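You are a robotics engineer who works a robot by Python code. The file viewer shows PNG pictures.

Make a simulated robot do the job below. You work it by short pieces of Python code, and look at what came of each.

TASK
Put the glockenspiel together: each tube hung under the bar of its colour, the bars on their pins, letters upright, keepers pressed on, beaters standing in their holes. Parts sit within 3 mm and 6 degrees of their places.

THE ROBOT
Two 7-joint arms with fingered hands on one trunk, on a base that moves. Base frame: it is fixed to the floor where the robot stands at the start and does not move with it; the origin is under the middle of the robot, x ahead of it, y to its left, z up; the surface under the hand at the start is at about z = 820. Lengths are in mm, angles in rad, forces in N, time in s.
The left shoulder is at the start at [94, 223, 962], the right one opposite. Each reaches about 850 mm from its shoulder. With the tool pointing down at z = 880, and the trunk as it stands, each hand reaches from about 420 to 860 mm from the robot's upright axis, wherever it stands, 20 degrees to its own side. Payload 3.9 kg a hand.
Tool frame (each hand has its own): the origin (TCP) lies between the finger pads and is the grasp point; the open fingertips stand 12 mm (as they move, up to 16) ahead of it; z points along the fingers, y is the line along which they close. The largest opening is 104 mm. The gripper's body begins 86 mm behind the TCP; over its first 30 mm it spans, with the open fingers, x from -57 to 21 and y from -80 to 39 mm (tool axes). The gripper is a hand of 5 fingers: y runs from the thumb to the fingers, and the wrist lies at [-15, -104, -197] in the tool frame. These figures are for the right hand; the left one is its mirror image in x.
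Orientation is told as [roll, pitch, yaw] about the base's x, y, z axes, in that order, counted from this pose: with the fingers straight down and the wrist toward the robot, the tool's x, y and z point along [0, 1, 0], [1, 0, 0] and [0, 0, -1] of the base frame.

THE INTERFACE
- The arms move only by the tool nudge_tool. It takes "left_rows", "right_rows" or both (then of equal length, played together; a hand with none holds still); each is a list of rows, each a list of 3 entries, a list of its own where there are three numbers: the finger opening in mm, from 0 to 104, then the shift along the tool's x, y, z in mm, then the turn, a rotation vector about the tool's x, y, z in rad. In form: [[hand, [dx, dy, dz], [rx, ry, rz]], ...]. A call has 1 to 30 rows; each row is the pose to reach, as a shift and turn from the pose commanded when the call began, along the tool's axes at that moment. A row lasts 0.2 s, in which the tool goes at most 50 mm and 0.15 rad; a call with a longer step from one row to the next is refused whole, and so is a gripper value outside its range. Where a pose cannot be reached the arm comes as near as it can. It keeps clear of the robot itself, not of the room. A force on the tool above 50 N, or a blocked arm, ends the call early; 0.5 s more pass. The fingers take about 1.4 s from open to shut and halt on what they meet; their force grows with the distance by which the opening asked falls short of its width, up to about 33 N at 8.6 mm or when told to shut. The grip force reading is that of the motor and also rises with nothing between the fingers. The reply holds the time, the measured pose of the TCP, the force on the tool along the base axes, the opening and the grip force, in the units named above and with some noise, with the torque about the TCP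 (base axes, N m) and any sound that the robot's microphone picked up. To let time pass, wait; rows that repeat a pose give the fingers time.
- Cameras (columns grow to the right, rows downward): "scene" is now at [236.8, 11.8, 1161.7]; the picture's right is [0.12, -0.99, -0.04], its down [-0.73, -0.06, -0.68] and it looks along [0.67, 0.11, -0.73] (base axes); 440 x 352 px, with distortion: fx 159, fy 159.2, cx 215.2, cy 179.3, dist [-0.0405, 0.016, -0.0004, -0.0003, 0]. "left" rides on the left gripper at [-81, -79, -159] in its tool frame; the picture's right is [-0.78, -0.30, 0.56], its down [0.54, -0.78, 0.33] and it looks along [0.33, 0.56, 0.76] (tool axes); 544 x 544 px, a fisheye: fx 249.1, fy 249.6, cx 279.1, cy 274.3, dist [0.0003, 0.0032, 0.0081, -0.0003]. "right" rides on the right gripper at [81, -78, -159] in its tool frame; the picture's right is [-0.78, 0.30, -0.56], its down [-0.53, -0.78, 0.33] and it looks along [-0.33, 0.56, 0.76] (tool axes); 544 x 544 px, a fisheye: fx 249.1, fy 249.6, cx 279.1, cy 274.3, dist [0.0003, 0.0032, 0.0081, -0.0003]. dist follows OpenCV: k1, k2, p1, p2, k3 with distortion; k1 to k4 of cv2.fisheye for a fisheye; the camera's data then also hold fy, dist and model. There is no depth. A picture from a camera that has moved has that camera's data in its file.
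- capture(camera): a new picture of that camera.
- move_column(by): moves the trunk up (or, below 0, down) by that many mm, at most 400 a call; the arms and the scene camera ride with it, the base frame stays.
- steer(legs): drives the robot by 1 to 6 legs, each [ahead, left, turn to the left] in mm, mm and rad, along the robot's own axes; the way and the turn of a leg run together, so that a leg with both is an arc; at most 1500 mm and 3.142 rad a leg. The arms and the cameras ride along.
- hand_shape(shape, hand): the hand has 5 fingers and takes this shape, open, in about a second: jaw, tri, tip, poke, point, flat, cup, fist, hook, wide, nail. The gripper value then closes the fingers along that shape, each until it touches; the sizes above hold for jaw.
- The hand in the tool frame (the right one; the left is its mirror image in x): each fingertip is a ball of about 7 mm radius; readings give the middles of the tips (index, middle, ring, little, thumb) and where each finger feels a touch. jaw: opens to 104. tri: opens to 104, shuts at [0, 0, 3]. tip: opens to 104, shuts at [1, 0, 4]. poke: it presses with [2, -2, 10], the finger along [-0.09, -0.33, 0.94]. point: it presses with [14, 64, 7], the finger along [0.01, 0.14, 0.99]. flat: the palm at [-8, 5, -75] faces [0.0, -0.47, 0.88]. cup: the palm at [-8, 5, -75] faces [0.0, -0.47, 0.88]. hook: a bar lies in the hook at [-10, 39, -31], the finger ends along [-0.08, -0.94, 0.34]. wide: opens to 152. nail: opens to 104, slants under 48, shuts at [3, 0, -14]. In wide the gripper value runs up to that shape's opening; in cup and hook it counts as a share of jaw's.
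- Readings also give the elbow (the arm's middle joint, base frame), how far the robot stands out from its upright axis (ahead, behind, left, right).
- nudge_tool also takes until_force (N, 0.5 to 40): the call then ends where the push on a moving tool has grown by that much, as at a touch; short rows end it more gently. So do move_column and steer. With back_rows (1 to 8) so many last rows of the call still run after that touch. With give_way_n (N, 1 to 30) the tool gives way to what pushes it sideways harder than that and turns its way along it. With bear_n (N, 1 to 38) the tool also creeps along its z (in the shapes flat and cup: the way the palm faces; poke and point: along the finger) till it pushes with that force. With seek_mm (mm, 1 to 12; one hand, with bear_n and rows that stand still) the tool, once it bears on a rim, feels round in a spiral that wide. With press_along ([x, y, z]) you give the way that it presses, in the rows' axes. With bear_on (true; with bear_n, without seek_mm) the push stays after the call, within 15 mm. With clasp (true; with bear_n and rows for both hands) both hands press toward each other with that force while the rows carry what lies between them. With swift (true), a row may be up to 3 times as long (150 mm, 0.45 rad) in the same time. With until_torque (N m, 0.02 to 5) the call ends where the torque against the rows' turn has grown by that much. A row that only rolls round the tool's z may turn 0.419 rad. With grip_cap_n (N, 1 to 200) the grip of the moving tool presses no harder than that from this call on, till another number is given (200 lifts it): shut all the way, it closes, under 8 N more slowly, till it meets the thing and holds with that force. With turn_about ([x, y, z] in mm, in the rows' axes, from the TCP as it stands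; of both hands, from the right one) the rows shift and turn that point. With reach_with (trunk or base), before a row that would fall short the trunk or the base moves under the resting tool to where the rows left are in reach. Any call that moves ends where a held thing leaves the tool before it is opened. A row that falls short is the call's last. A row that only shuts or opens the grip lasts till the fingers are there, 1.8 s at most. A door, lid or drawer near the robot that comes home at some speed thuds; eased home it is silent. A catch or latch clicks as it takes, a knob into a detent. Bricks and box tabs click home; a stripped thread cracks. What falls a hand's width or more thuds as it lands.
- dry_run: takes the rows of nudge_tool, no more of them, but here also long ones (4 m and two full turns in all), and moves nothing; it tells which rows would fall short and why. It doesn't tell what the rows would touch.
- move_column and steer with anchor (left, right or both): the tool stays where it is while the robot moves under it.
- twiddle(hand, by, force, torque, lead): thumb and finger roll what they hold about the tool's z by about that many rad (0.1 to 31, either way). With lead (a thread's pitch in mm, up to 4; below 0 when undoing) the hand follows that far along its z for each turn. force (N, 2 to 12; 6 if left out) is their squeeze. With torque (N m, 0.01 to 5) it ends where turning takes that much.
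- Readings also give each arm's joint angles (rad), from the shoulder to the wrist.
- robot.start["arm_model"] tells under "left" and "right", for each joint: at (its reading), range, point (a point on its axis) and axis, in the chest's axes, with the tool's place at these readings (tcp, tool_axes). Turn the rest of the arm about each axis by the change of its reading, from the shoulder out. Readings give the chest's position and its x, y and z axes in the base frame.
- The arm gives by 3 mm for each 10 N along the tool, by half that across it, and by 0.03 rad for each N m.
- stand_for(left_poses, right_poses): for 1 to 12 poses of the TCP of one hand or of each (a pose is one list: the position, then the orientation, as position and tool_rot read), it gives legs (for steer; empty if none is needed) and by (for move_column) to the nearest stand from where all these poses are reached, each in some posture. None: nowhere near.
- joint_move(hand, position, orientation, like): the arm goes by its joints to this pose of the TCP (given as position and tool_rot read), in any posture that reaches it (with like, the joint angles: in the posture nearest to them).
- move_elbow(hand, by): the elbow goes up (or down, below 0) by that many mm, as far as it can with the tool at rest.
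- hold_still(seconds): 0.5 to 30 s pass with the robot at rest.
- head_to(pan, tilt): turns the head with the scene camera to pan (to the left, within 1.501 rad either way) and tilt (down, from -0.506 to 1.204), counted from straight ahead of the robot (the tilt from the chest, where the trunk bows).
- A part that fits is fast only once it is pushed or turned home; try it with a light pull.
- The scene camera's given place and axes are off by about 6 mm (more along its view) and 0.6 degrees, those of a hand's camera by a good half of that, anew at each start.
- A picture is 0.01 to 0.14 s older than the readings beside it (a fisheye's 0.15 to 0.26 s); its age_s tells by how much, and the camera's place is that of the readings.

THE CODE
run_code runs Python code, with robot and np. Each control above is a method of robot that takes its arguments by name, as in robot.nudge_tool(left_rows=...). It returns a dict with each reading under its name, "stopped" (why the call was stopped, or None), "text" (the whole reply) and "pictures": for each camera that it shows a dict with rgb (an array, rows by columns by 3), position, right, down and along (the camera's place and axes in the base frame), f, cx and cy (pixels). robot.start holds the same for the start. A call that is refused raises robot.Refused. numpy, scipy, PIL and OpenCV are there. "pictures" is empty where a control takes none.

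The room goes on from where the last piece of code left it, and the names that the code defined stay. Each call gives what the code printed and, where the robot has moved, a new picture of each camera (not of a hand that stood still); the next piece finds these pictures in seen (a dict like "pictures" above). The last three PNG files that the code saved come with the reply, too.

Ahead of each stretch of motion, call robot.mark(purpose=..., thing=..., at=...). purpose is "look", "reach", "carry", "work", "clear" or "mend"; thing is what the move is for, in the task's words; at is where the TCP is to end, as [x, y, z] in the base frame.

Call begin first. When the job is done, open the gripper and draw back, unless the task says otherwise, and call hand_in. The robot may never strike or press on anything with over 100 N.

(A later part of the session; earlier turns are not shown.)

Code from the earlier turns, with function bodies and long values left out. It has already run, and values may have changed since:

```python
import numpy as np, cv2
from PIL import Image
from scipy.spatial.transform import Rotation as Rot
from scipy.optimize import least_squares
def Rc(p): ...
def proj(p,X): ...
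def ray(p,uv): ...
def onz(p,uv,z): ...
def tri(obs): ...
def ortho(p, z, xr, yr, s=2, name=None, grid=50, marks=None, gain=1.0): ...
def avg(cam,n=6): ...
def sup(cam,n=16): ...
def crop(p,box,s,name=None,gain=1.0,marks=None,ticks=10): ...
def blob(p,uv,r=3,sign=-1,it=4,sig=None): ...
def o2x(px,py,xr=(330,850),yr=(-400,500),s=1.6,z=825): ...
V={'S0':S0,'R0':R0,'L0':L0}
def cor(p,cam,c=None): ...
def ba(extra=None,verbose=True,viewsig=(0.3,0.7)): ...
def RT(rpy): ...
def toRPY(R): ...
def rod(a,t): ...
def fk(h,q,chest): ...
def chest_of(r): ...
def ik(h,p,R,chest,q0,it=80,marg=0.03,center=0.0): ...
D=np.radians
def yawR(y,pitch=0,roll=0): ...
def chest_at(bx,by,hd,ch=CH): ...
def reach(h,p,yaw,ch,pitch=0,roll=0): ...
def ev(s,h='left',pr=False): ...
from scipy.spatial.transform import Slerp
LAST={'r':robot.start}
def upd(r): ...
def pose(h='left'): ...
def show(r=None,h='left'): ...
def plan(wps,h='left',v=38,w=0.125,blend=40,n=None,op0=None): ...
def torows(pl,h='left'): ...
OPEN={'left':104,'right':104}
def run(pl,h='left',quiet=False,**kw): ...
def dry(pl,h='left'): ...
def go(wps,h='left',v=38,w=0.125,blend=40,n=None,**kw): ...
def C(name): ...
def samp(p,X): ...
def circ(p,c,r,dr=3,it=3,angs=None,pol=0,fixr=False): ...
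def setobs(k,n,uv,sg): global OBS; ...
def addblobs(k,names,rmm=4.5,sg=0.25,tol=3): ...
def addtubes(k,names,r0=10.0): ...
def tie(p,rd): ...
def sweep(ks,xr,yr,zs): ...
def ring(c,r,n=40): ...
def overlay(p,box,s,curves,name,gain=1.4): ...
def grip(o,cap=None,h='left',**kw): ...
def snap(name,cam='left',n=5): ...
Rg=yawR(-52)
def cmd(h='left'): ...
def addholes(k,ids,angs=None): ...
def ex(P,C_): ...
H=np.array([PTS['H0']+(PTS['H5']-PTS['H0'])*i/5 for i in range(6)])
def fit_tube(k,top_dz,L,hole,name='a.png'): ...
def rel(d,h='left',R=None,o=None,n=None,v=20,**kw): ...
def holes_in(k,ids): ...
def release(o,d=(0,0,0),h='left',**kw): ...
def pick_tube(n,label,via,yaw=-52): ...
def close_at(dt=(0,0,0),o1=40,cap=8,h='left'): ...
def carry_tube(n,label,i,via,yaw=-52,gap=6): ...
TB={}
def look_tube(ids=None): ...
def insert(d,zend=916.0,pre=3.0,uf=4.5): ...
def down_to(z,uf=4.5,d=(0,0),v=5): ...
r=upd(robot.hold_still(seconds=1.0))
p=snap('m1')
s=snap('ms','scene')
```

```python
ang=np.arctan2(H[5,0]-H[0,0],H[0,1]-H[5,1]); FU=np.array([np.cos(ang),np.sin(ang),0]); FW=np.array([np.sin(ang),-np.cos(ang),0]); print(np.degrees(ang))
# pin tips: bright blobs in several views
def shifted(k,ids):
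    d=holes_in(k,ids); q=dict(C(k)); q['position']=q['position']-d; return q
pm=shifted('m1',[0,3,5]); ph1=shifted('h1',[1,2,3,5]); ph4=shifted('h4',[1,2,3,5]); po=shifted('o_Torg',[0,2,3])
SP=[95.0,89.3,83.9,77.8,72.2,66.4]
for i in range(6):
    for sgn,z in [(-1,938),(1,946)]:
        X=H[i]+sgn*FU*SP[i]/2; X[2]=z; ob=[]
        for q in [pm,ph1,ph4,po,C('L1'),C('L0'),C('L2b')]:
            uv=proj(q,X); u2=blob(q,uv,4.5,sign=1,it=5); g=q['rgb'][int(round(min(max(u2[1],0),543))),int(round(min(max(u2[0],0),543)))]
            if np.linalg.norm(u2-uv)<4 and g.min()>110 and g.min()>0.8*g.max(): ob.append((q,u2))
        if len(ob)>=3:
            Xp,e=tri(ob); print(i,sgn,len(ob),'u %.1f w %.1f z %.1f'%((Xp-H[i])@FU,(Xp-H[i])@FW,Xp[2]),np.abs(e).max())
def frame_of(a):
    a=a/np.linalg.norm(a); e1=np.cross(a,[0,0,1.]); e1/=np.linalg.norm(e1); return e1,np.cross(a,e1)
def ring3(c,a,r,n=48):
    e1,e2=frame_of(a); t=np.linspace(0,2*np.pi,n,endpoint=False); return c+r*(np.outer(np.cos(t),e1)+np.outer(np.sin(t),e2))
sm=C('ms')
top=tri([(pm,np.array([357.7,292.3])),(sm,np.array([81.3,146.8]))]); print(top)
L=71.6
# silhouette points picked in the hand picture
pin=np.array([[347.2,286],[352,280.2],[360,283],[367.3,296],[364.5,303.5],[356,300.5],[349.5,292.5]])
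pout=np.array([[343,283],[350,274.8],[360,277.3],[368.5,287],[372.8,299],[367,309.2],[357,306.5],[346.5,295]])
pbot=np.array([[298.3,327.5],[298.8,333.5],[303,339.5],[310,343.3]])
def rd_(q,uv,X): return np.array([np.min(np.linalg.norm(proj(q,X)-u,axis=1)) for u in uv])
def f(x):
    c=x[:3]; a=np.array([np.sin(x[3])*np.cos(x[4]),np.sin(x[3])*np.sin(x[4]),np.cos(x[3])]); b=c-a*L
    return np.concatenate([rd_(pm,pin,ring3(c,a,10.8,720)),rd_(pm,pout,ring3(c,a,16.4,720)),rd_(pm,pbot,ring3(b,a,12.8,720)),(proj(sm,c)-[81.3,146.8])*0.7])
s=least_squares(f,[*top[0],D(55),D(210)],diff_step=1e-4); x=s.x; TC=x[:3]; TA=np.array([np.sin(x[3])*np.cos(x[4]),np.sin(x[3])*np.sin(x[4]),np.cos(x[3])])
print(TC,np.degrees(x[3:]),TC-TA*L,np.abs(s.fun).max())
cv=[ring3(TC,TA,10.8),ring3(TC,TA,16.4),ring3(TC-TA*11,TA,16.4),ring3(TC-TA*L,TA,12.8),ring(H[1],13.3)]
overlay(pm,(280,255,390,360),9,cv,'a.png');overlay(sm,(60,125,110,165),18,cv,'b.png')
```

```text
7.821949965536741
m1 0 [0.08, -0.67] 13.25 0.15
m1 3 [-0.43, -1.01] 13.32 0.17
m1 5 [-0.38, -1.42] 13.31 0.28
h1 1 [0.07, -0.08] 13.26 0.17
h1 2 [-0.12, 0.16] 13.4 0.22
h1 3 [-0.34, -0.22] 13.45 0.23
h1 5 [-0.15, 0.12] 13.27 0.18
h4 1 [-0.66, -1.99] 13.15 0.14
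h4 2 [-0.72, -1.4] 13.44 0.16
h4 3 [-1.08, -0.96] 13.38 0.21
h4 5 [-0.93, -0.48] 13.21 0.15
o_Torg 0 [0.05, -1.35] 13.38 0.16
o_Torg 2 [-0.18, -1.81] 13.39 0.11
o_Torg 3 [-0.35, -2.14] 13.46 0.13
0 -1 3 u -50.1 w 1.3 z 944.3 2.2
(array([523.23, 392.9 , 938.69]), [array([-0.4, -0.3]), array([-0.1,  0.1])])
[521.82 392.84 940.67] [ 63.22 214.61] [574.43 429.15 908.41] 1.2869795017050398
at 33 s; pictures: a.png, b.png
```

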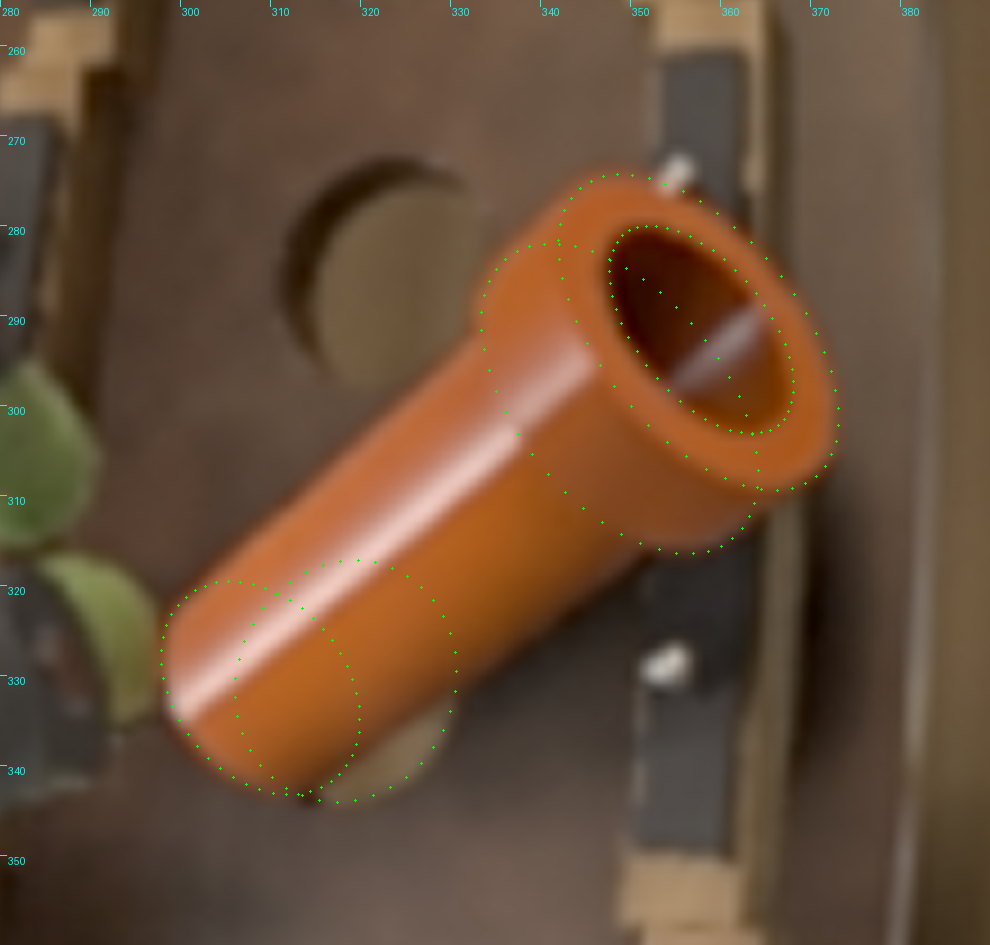

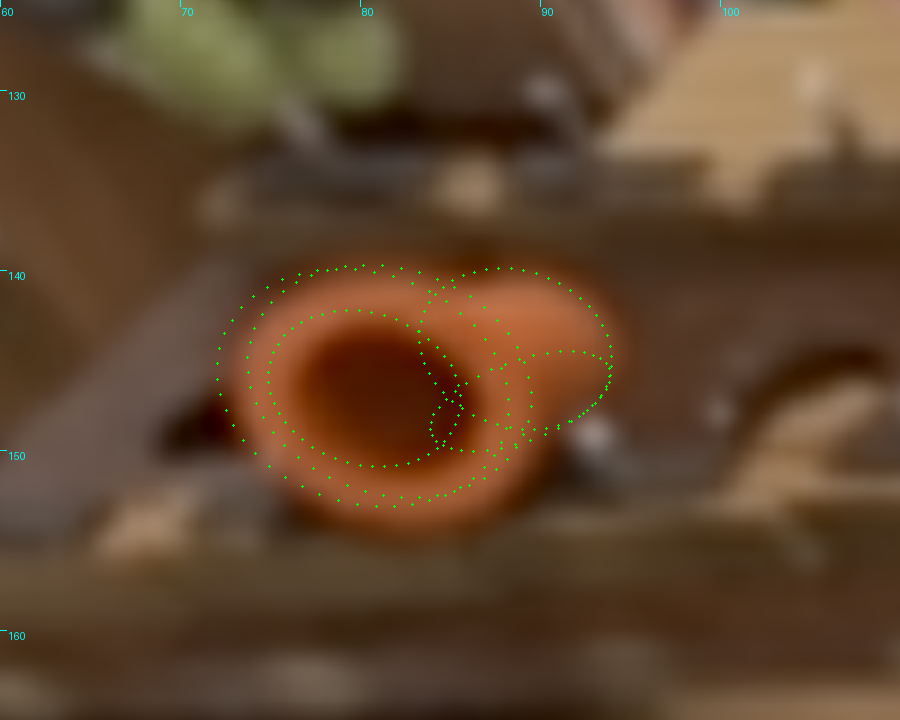

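```python
pk={(1,-1):[(ph1,(328.2,489.8)),(pm,(354,328.8))],(2,-1):[(ph1,(335.6,438.7)),(pm,(355.2,274.6))],(3,-1):[(ph1,(340.4,381.3)),(pm,(352.4,228))],
(0,1):[(ph1,(231.3,496.2)),(pm,(253,371))],(2,1):[(ph1,(246.2,416.4)),(pm,(272,277.4))],(1,1):[(ph1,(238.4,459.3)),(po,None)]}
for (i,sg),ob in pk.items():
    if ob[1][1] is None: continue
    X,e=tri([(q,blob(q,u,3,sign=1)) for q,u in ob]); print(i,sg,'u %.1f w %.1f z %.1f'%((X-H[i])@FU,(X-H[i])@FW,X[2]),e)
def pincurve(i,sg,z0,z1): return [H[i]*[1,1,0]+sg*FU*SP[i]/2+[0,0,z] for z in np.linspace(z0,z1,6)]
cv=[pincurve(i,-1,922,938) for i in range(6)]+[pincurve(i,1,922,946) for i in range(6)]
overlay(ph1,(215,240,365,520),5,cv,'a.png'); overlay(pm,(235,140,385,420),5,cv,'b.png'); overlay(C('L2b'),(110,395,190,540),9,cv,'c.png')
```

```text
1 -1 u -43.3 w -0.3 z 924.9 [array([-0.1, -0. ]), array([0.1, 0. ])]
2 -1 u -41.7 w 0.1 z 926.7 [array([0.3, 0. ]), array([-0.3, -0. ])]
3 -1 u -38.4 w 0.2 z 926.5 [array([0.2, 0. ]), array([-0.2, -0. ])]
0 1 u 49.1 w -0.6 z 933.4 [array([-0.1, -0. ]), array([0.1, 0. ])]
2 1 u 41.7 w -0.1 z 935.6 [array([0., 0.]), array([-0., -0.])]
at 33 s; pictures: a.png, b.png, c.png
```

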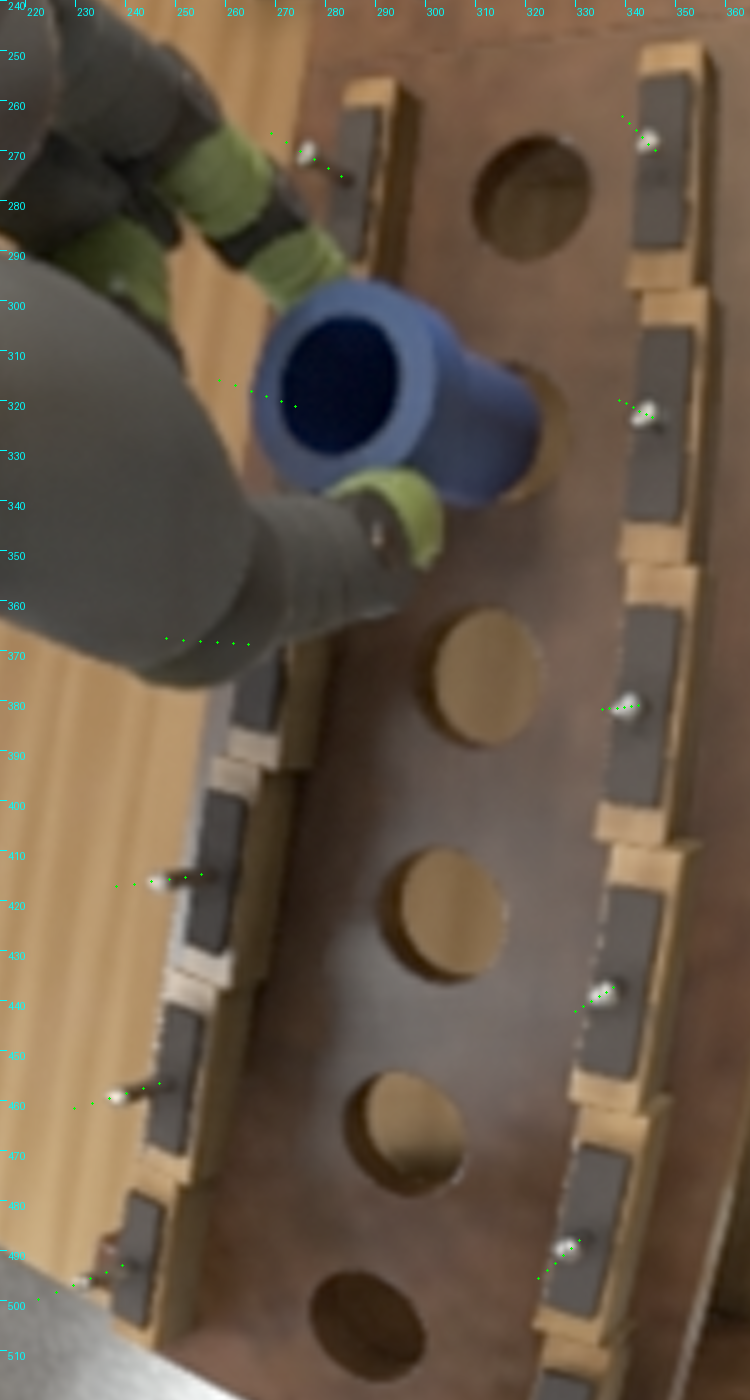

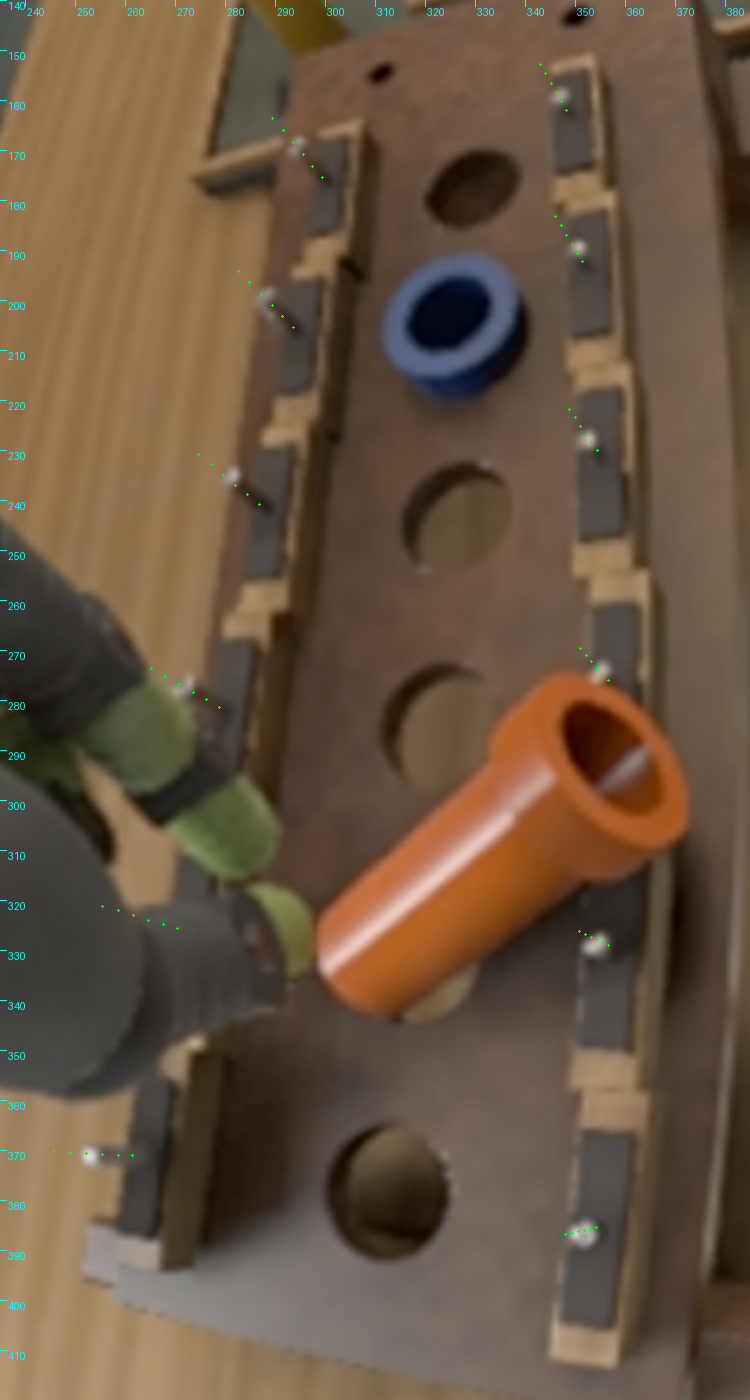

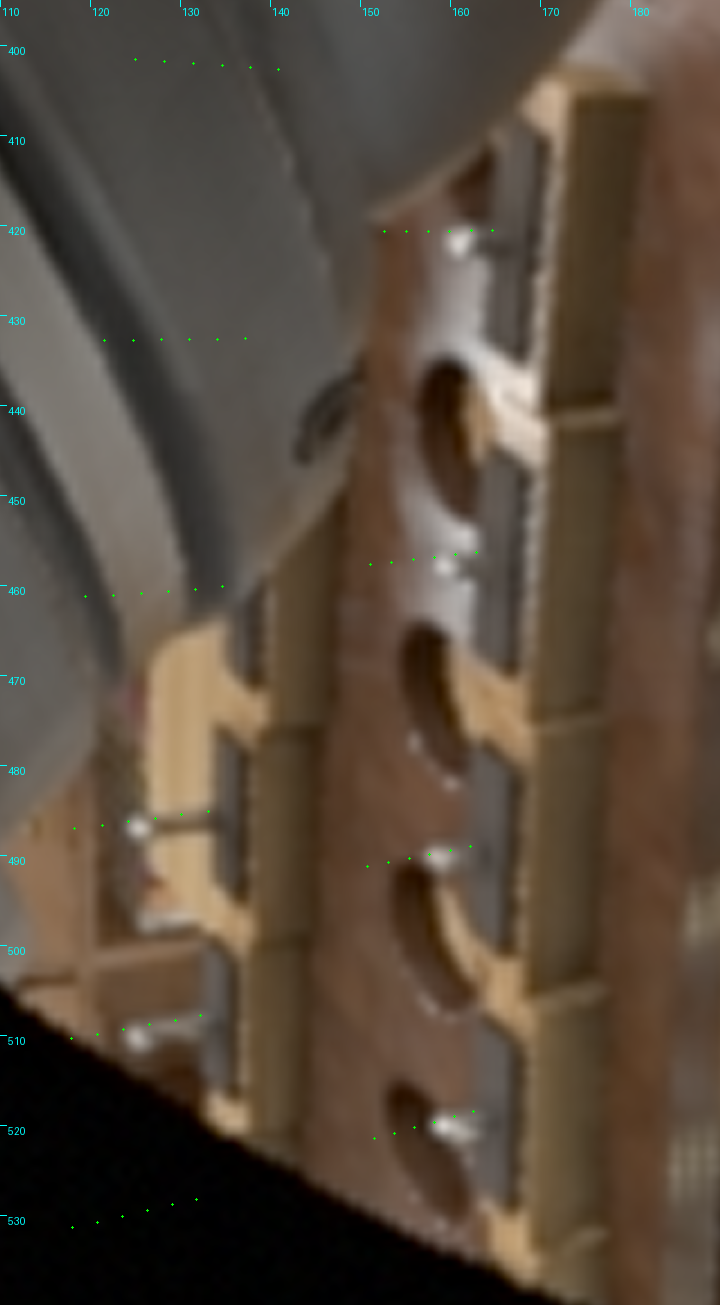

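```python
def sim(pl,h='left',pr=True):
    r=LAST['r']; q=np.array(r[h+'_joint angles']); ch=chest_of(r); out=[]
    for p,R,o in pl:
        q,e,a,ps=ik(h,p,R,ch,q,marg=0.0); out.append((q,e,a,ps))
    if pr:
        for j in sorted(set(list(range(0,len(pl),4))+[len(pl)-1])):
            q,e,a,ps=out[j]; print(j,pl[j][0].round(),'q',q.round(2).tolist(),'elb',ps[3].round(),'wr',ps[5].round(),round(e,1))
    return out
zt=-TA; yt=np.cross([0,0,-1.],zt); yt/=np.linalg.norm(yt); yt=yt if yt[1]<0 else -yt
Rm=np.stack([np.cross(yt,zt),yt,zt],1); print(Rm)
Gm=TC-2*TA
c,Rn=cmd()
Rh=Slerp([0,1],Rot.from_matrix([Rn,Rm]))
pl=plan([(c+[-5,-3,28],Rh(0.1).as_matrix(),20),(Gm+TA*50+[0,0,25],Rh(0.85).as_matrix(),48),(Gm+TA*32,Rm,48)],blend=15,op0=0.1)
dry(pl); o=sim(pl+[(Gm,Rm,48)])
```

```text
[[ 0.37  0.57  0.73]
 [ 0.26 -0.82  0.51]
 [ 0.89  0.   -0.45]]
dry: every row is in reach
left fingertips at the last pose, as now bent (base frame): [[507.0, 376.0, 950.0], [467.0, 360.0, 983.0], [464.0, 362.0, 1001.0], [463.0, 363.0, 1014.0], [499.0, 385.0, 952.0]]
0 [565. 422. 980.] q [2.06, 1.07, -1.06, 1.18, 1.82, -1.72, -0.68] elb [263. 504. 998.] wr [ 506.  508. 1178.] 0.0
4 [527. 396. 993.] q [2.03, 1.33, -1.02, 1.78, 1.67, -1.45, -0.59] elb [189. 538. 982.] wr [ 400.  434. 1173.] 0.0
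8 [490. 371. 981.] q [1.96, 1.59, -1.04, 2.3, 1.34, -1.13, -0.49] elb [107. 552. 968.] wr [ 305.  369. 1106.] 0.0
11 [523. 394. 940.] q [1.83, 1.66, -1.19, 2.31, 1.04, -0.84, -0.47] elb [ 85. 552. 965.] wr [ 325.  384. 1042.] 0.0
at 33 s; pictures: scene
```

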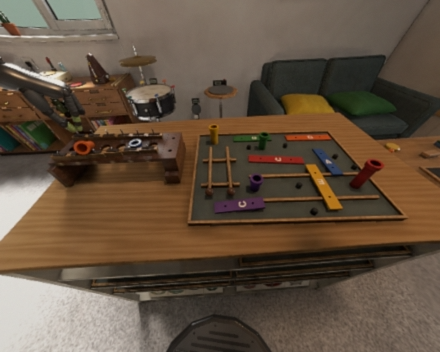

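```python
robot.mark(purpose='mend',thing='orange tube',at=Gm.round().tolist())
pl=pl+[(pl[-1][0]-TA*1.0,Rm,48)]
r=run(pl)
p=snap('m2'); cv=[ring3(TC,TA,10.8),ring3(TC,TA,16.4),ring3(TC-TA*11,TA,16.4),ring3(TC-TA*L,TA,12.8)]+[pincurve(i,-1,920,927) for i in range(6)]+[pincurve(i,1,920,935) for i in range(6)]
overlay(p,(220,230,380,400),7,cv,'a.png')
```

```text
t 35.6 p [500.4, 379.4, 951.5] rpy [63.43, -0.23, -55.29] F [-0.7, 0.6, -0.1] M [-0.02, 0.01, 0.0] w 46.6 gf 0.1 elb [74.4, 548.9, 966.5] stop None
    ["left joints allow a turn about the tool's z of: [3.316, -0.349]"]
at 36 s; pictures: scene, left, a.png
```

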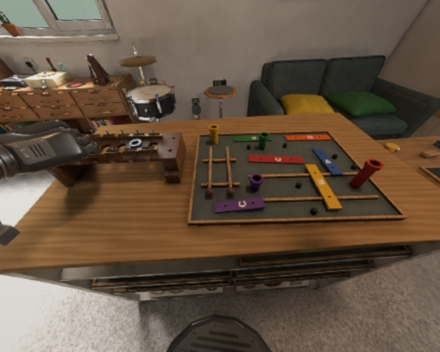

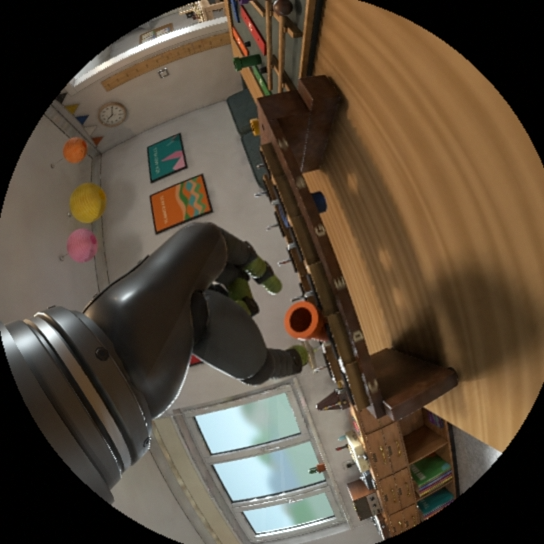

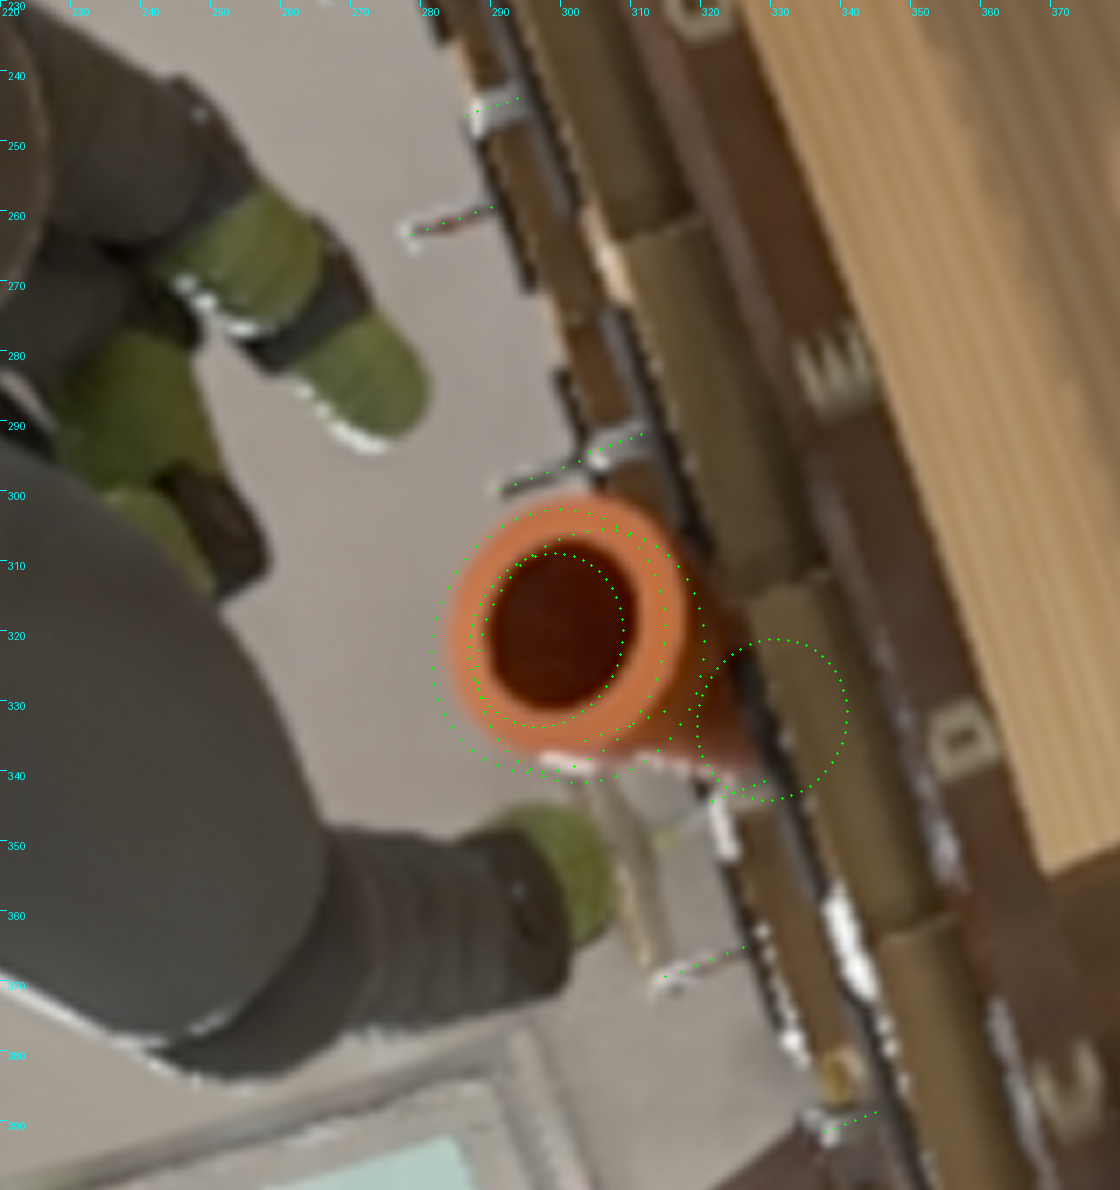

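```python
p2=C('m2')
def f2(x):
    c=x[:3]; a=np.array([np.sin(x[3])*np.cos(x[4]),np.sin(x[3])*np.sin(x[4]),np.cos(x[3])]); b=c-a*L
    return np.concatenate([rd_(pm,pin,ring3(c,a,10.8,720)),rd_(pm,pout,ring3(c,a,16.4,720)),rd_(pm,pbot,ring3(b,a,12.8,720)),(proj(p2,c)-[300.3,319.2])*3])
s=least_squares(f2,x,diff_step=1e-4); x=s.x; TC=x[:3]; TA=np.array([np.sin(x[3])*np.cos(x[4]),np.sin(x[3])*np.sin(x[4]),np.cos(x[3])])
print(TC,np.degrees(x[3:]),TC-TA*L,np.abs(s.fun).max())
zt=-TA; yt=np.cross([0,0,-1.],zt); yt/=np.linalg.norm(yt); yt=yt if yt[1]<0 else -yt
Rm=np.stack([np.cross(yt,zt),yt,zt],1); Gm=TC-1.8*TA+Rm@[0.3,0.5,0]
e=cmd()[0]-pose()[0]; print(e)
r=go([(Gm+e+TA*12,Rm,45),(Gm+e,Rm,43)],v=7,blend=3,until_force=3); print(pose()[0]-Gm)
p=snap('m3'); cv=[ring3(TC,TA,10.8),ring3(TC,TA,16.4)]
overlay(p,(220,250,350,380),8,cv,'a.png')
```

```text
[522.86 392.13 937.98] [ 63.85 214.96] [575.53 428.95 906.43] 1.6391441578626769
[ 0.11 -1.26  2.23]
t 37.4 p [524.5, 393.2, 938.9] rpy [63.88, 0.11, -54.77] F [0.5, 0.2, 0.1] M [0.0, 0.0, 0.0] w 43.6 gf 0.0 elb [85.6, 552.3, 964.5] stop None
    ["left joints allow a turn about the tool's z of: [3.491, -1.92]"]
[-0.08  0.48  1.44]
at 37 s; pictures: scene, left, a.png
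```

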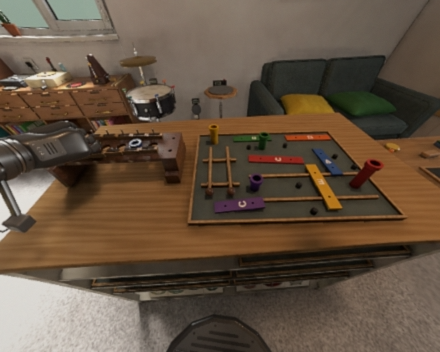

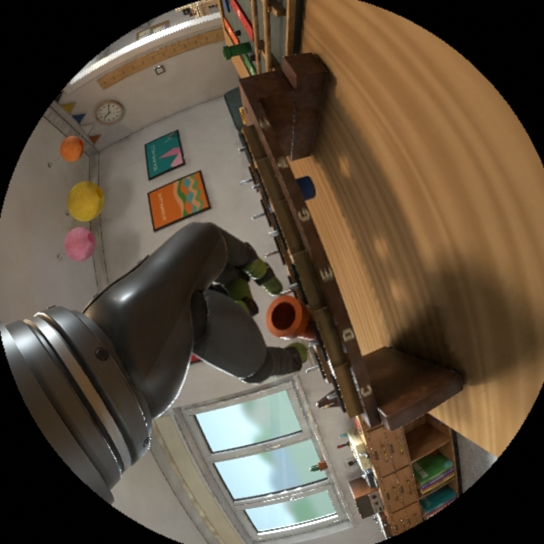

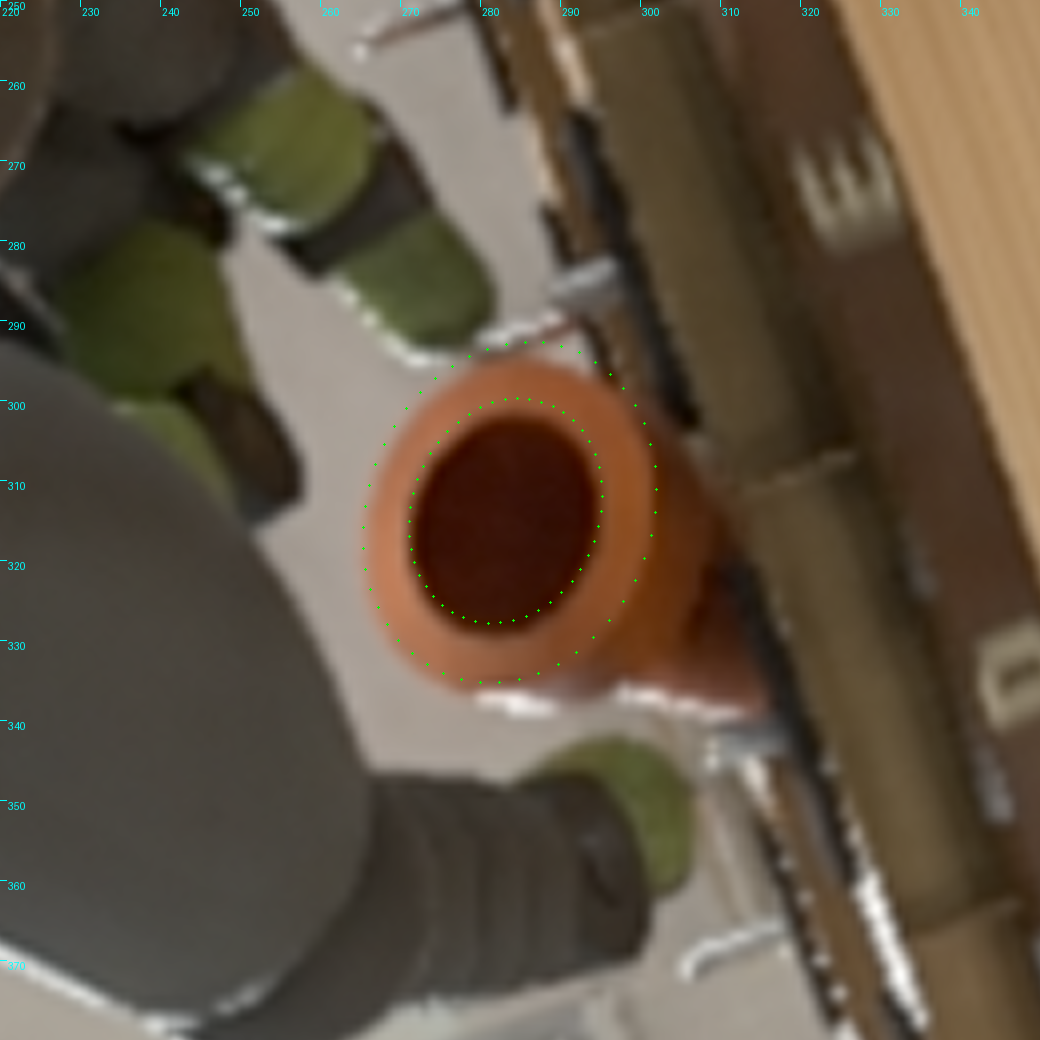

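```python
r=close_at((-1.4,0,0),o1=38,cap=14); print(r['left_fingertips'])
p=snap('m4'); crop(p,(220,250,350,380),8,'a.png',1.4)
```

```text
t 39.1 p [525.0, 391.8, 938.9] rpy [63.88, 0.11, -54.77] F [-0.5, 0.2, -0.3] M [-0.03, -0.03, -0.03] w 25.5 gf 13.8 elb [85.6, 552.3, 964.5] stop None
    ['left_touch: [[0.5, 14.1, 4.1], -, -, -, [-0.9, -17.0, 3.5]]', "left joints allow a turn about the tool's z of: [3.491, -1.92]"]
[[-0.8, 17.9, 4.4], [8.5, -3.1, -52.8], [25.2, -6.9, -61.0], [35.9, -7.1, -65.9], [-0.8, -22.3, 3.6]]
at 39 s; pictures: scene, left, a.png
```

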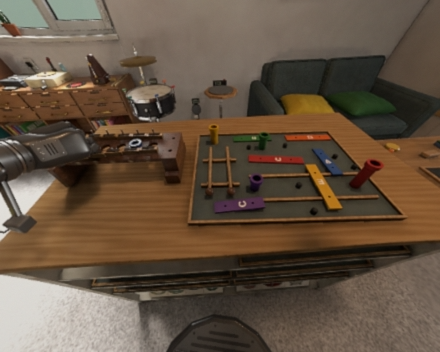

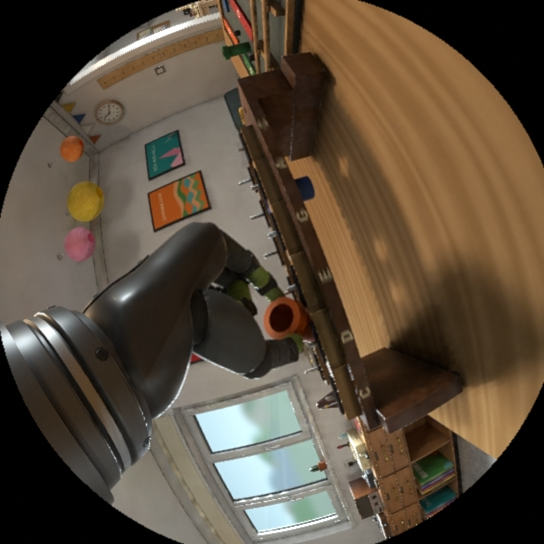

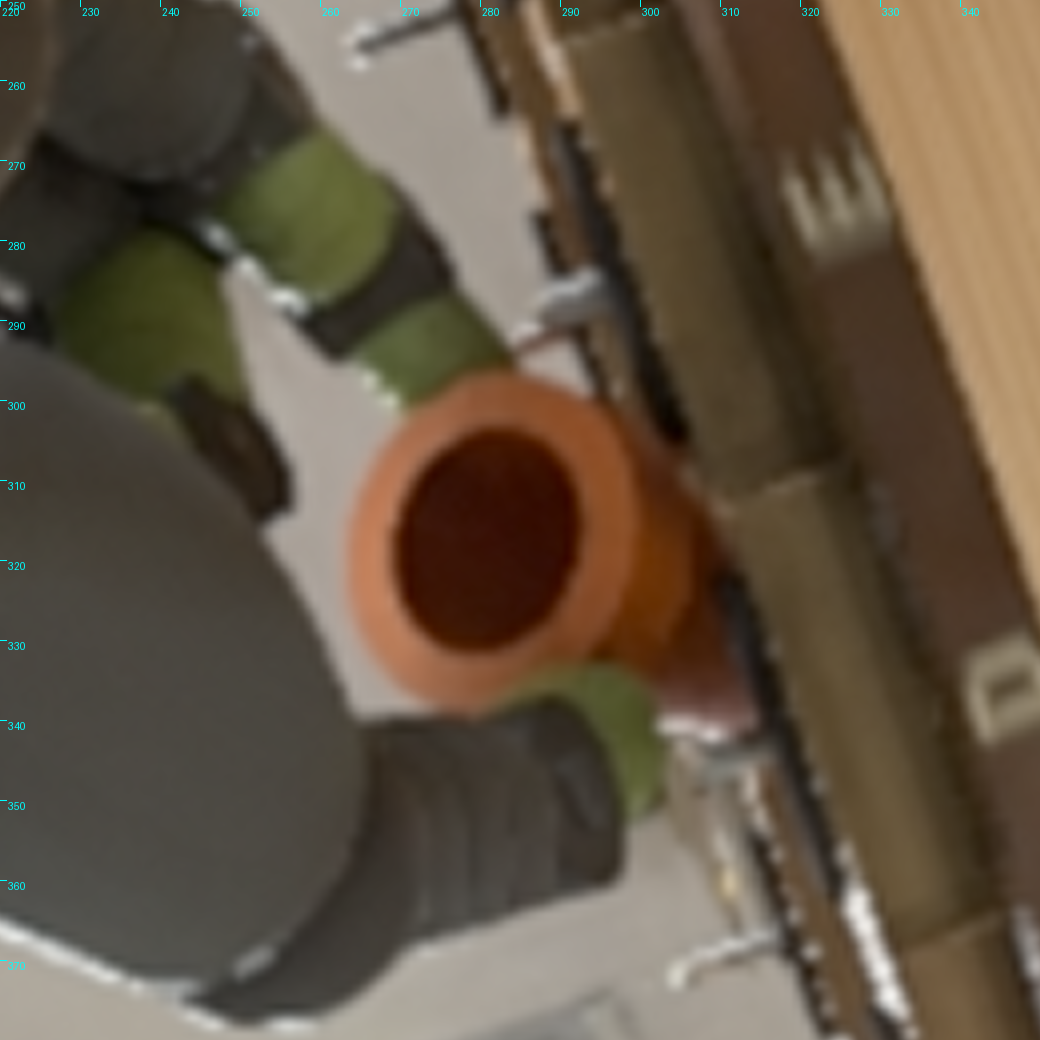

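```python
c,Rn=cmd(); P=pose()[0]; b_t=np.array([0,-1.8,L-1.8]); B0_=c+Rn@b_t; print(B0_)
Rh=Slerp([0,1],Rot.from_matrix([Rn,Rg])); B1=H[1]+[0,0,8]
pl=[(c+[0,0,3],Rn,0),(c+[-1,-0.5,9],Rn,0)]
for t in [0.03,0.1,0.2,0.3,0.4,0.5,0.6,0.7,0.8,0.88,0.94,0.98,1.0]:
    R=Rh(t).as_matrix(); B=B0_+(B1-B0_)*t; B[2]=B1[2]+13*np.sin(D(64)*(1-t))+2*np.sin(np.pi*t)
    pl.append((B-R@b_t,R,0))
pl.append(pl[-1]); dry(pl)
r=run(pl); TB.update(top_dz=1.8,L=L)
look_tube()
```

```text
[574.5  428.48 907.67]
dry: every row is in reach
left fingertips at the last pose, as now bent (base frame): [[580.0, 412.0, 977.0], [573.0, 435.0, 1034.0], [584.0, 447.0, 1042.0], [593.0, 454.0, 1047.0], [555.0, 444.0, 978.0]]
t 42.6 p [569.2, 425.6, 982.1] rpy [0.17, 0.23, -52.02] F [-0.8, 0.1, -0.7] M [-0.01, 0.01, 0.0] w 25.4 gf 14.2 elb [268.6, 499.2, 1002.0] stop None
    ['left_touch: [[0.8, 13.1, 3.8], -, -, -, [-1.3, -16.9, 3.8]]', "left joints allow a turn about the tool's z of: [0.524, -2.967]"]
o_Torg 0 [0.64, 0.6] 13.31 0.16
o_Torg 2 [0.2, -0.17] 13.39 0.12
o_Torg 3 [-0.0, -0.59] 13.3 0.15
top [568.61 428.   983.91] 10.8 0.09 bot [569.06 428.19 912.31] 13.23 0.17 hole [567.76 426.52 903.61] d [-1.3  -1.67 -8.7 ]
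at 43 s; pictures: scene, left, a.png
```

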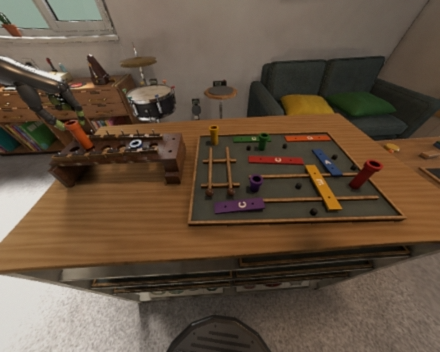

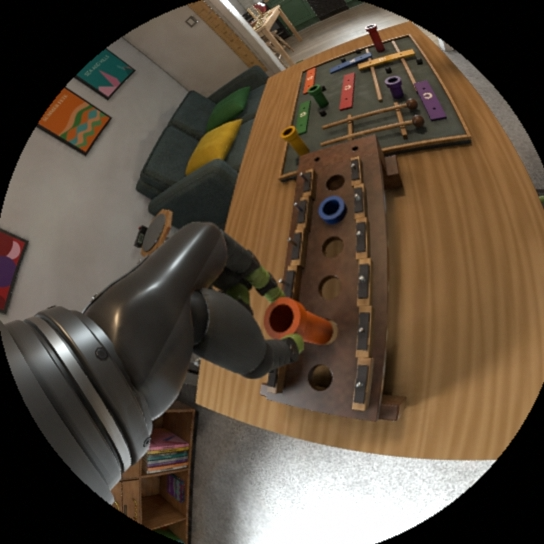

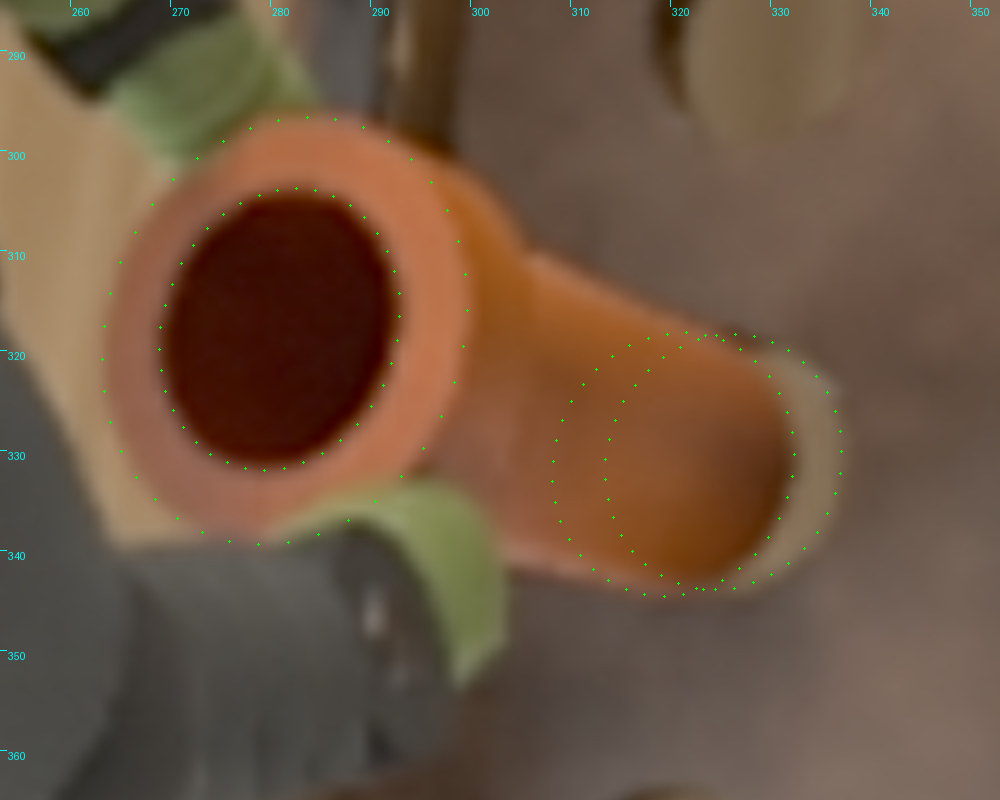

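```python
def fit_tube(k,top_dz,L,hole,name='a.png',rb=12.8):
    p=C(k); rd=V[k]['read']; P=np.array(rd['left_position']); R=RT(rd['left_tool_rot'])
    c0=P+R@np.array([0,-1.5,0])+[0,0,top_dz]
    ct,r1,e1=circ(p,c0,10.7,dr=3.5,pol=1)
    a0=np.degrees(np.arctan2(*(p['position']-ct)[[1,0]]))
    cb,r2,e2=circ(p,ct-[0,0,L],rb,dr=3,angs=a0+np.arange(-85,86,5),fixr=True)
    print('top',ct,round(r1,2),round(e1,2),'bot',cb,round(e2,2),'hole',hole,'d',hole-cb)
    uv=proj(p,cb); b=(int(uv[0])-25,int(uv[1])-22,int(uv[0])+25,int(uv[1])+22)
    im=overlay(p,b,14,[ring(cb,r2),ring(hole,13.3)],name,1.6); im2=crop(p,b,14,None,1.6)
    w=Image.new('RGB',(im.width*2,im.height)); w.paste(im,(0,0)); w.paste(im2,(im.width,0)); w.save(name)
    return ct,cb
def step(d,fr=(0.55,0.9,1,1),o=None,**kw):
    c,R=cmd(); return run([(c+np.array(d,float)*f,R,OPEN['left'] if o is None else o) for f in fr],**kw)
r=step([-0.8,-1.6,-6.7]); look_tube()
```

```text
t 43.5 p [568.9, 425.5, 975.6] rpy [0.29, 0.23, -52.02] F [-0.2, 1.0, -1.0] M [-0.01, 0.02, -0.03] w 25.4 gf 14.3 elb [266.6, 501.0, 996.5] stop None
    ['left_touch: [[0.6, 13.9, 4.6], -, -, -, [-1.1, -16.8, 3.2]]', "left joints allow a turn about the tool's z of: [0.524, -2.967]"]
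o_Torg 0 [1.26, 1.16] 13.26 0.17
o_Torg 2 [0.68, 0.67] 13.36 0.15
o_Torg 3 [0.83, 0.23] 13.31 0.19
top [568.31 427.91 977.41] 10.79 0.09 bot [568.58 427.6  905.81] 0.25 hole [568.41 427.26 903.61] d [-0.18 -0.35 -2.2 ]
at 44 s; pictures: scene, left, a.png
```

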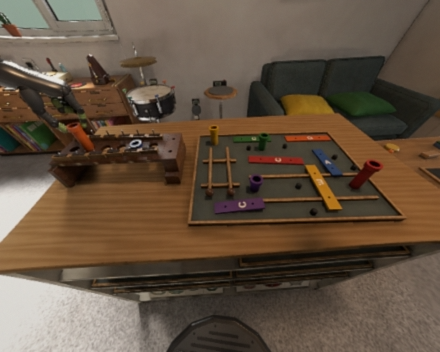

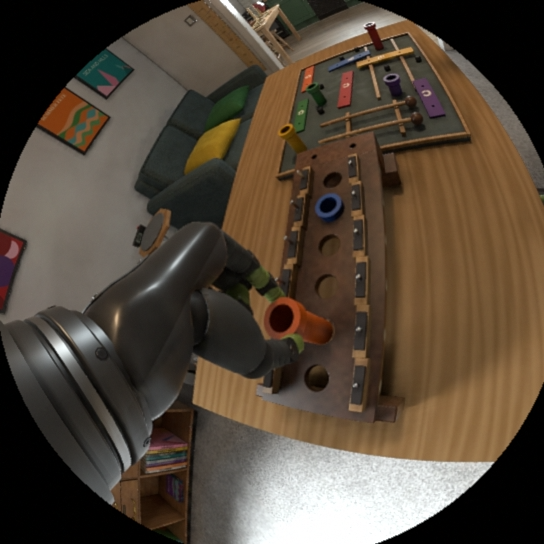

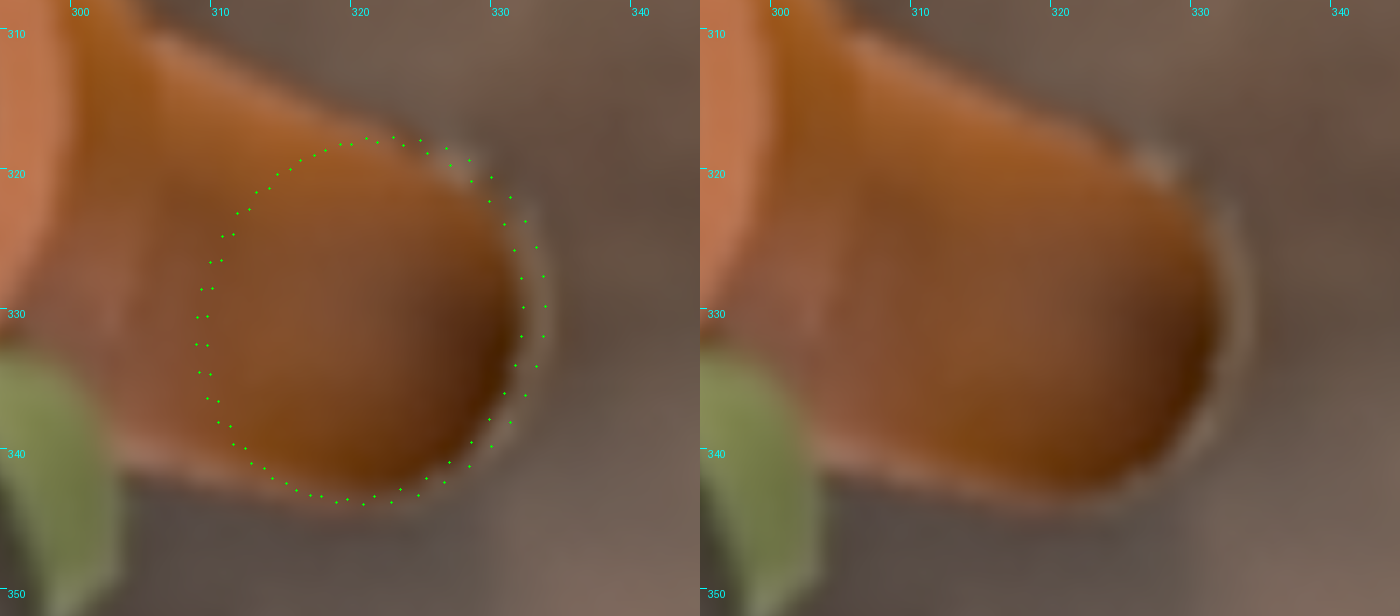

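```python
def ease(d,n,**kw):
    c,R=cmd(); d=np.array(d,float); return run([(c+[d[0]*min(1,(j+1)/2),d[1]*min(1,(j+1)/2),d[2]*(j+1)/n],R,OPEN['left']) for j in range(n)],**kw)
r=ease([0,-0.3,-9],9,until_force=2); look_tube()
```

```text
t 45.7 p [568.6, 424.1, 965.7] rpy [-0.17, -0.23, -52.02] F [0.1, -0.7, 0.1] M [0.02, 0.02, 0.03] w 25.4 gf 13.7 elb [264.2, 505.1, 989.7] stop None
    ['left_touch: [[0.8, 14.5, 3.4], -, -, -, [-1.4, -17.2, 2.4]]', "left joints allow a turn about the tool's z of: [0.524, -3.142]"]
o_Torg 0 [-0.36, 0.26] 13.31 0.23
o_Torg 2 [-0.44, -0.0] 13.33 0.16
o_Torg 3 [-0.68, 0.12] 13.34 0.17
top [568.   426.52 967.49] 10.79 0.08 bot [569.88 426.23 895.89] 0.21 hole [566.99 426.7  903.61] d [-2.9   0.47  7.71]
at 46 s; pictures: scene, left, a.png
```

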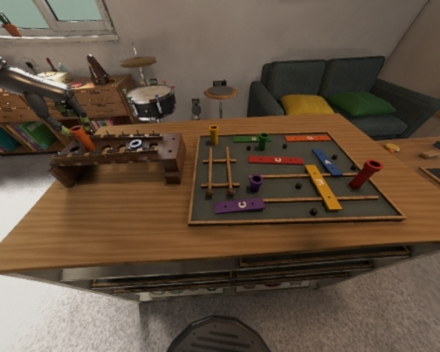

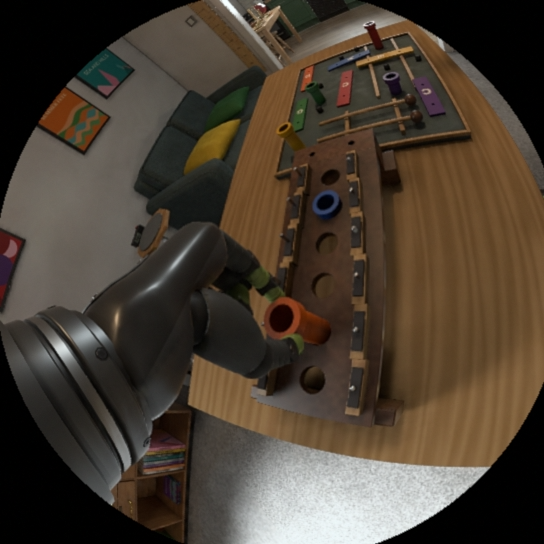

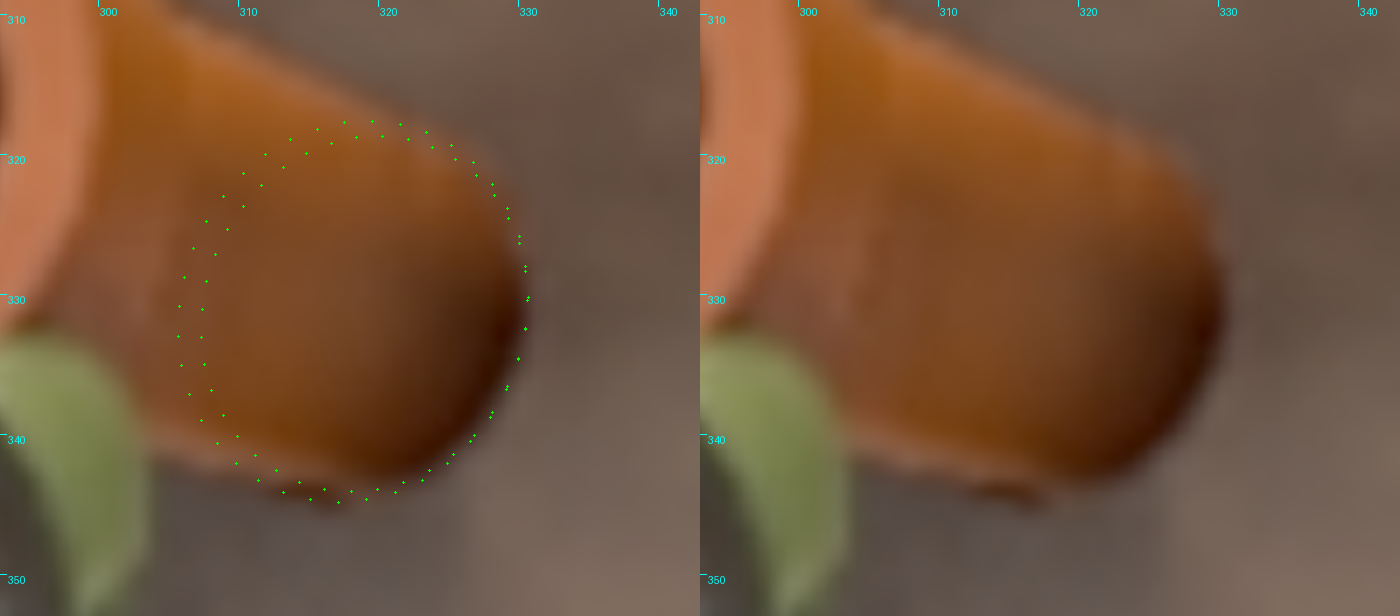

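```python
r=down_to(915.3,uf=2.5,d=(-0.6,0.4),v=4)
```

```text
t 49.5 p [567.7, 425.9, 916.3] rpy [-0.23, -0.23, -52.02] F [0.6, 0.3, -0.2] M [-0.01, 0.01, -0.01] w 25.5 gf 14.2 elb [246.0, 513.1, 973.0] stop stopped in row 15 (left hand): the force on the tool changed by as much as was asked; the commanded pose now lies on the row's line, as far along as the tool got
    ['left_touch: [[0.3, 13.4, 3.4], -, -, -, [-0.8, -17.8, 3.1]]', "left joints allow a turn about the tool's z of: [0.698, -3.316]", "stopped in row 15 (left hand): the force on the tool changed by as much as was asked; the commanded pose now lies on the row's line, as far along as the tool got"]
at 50 s; pictures: scene, left, a.png
```

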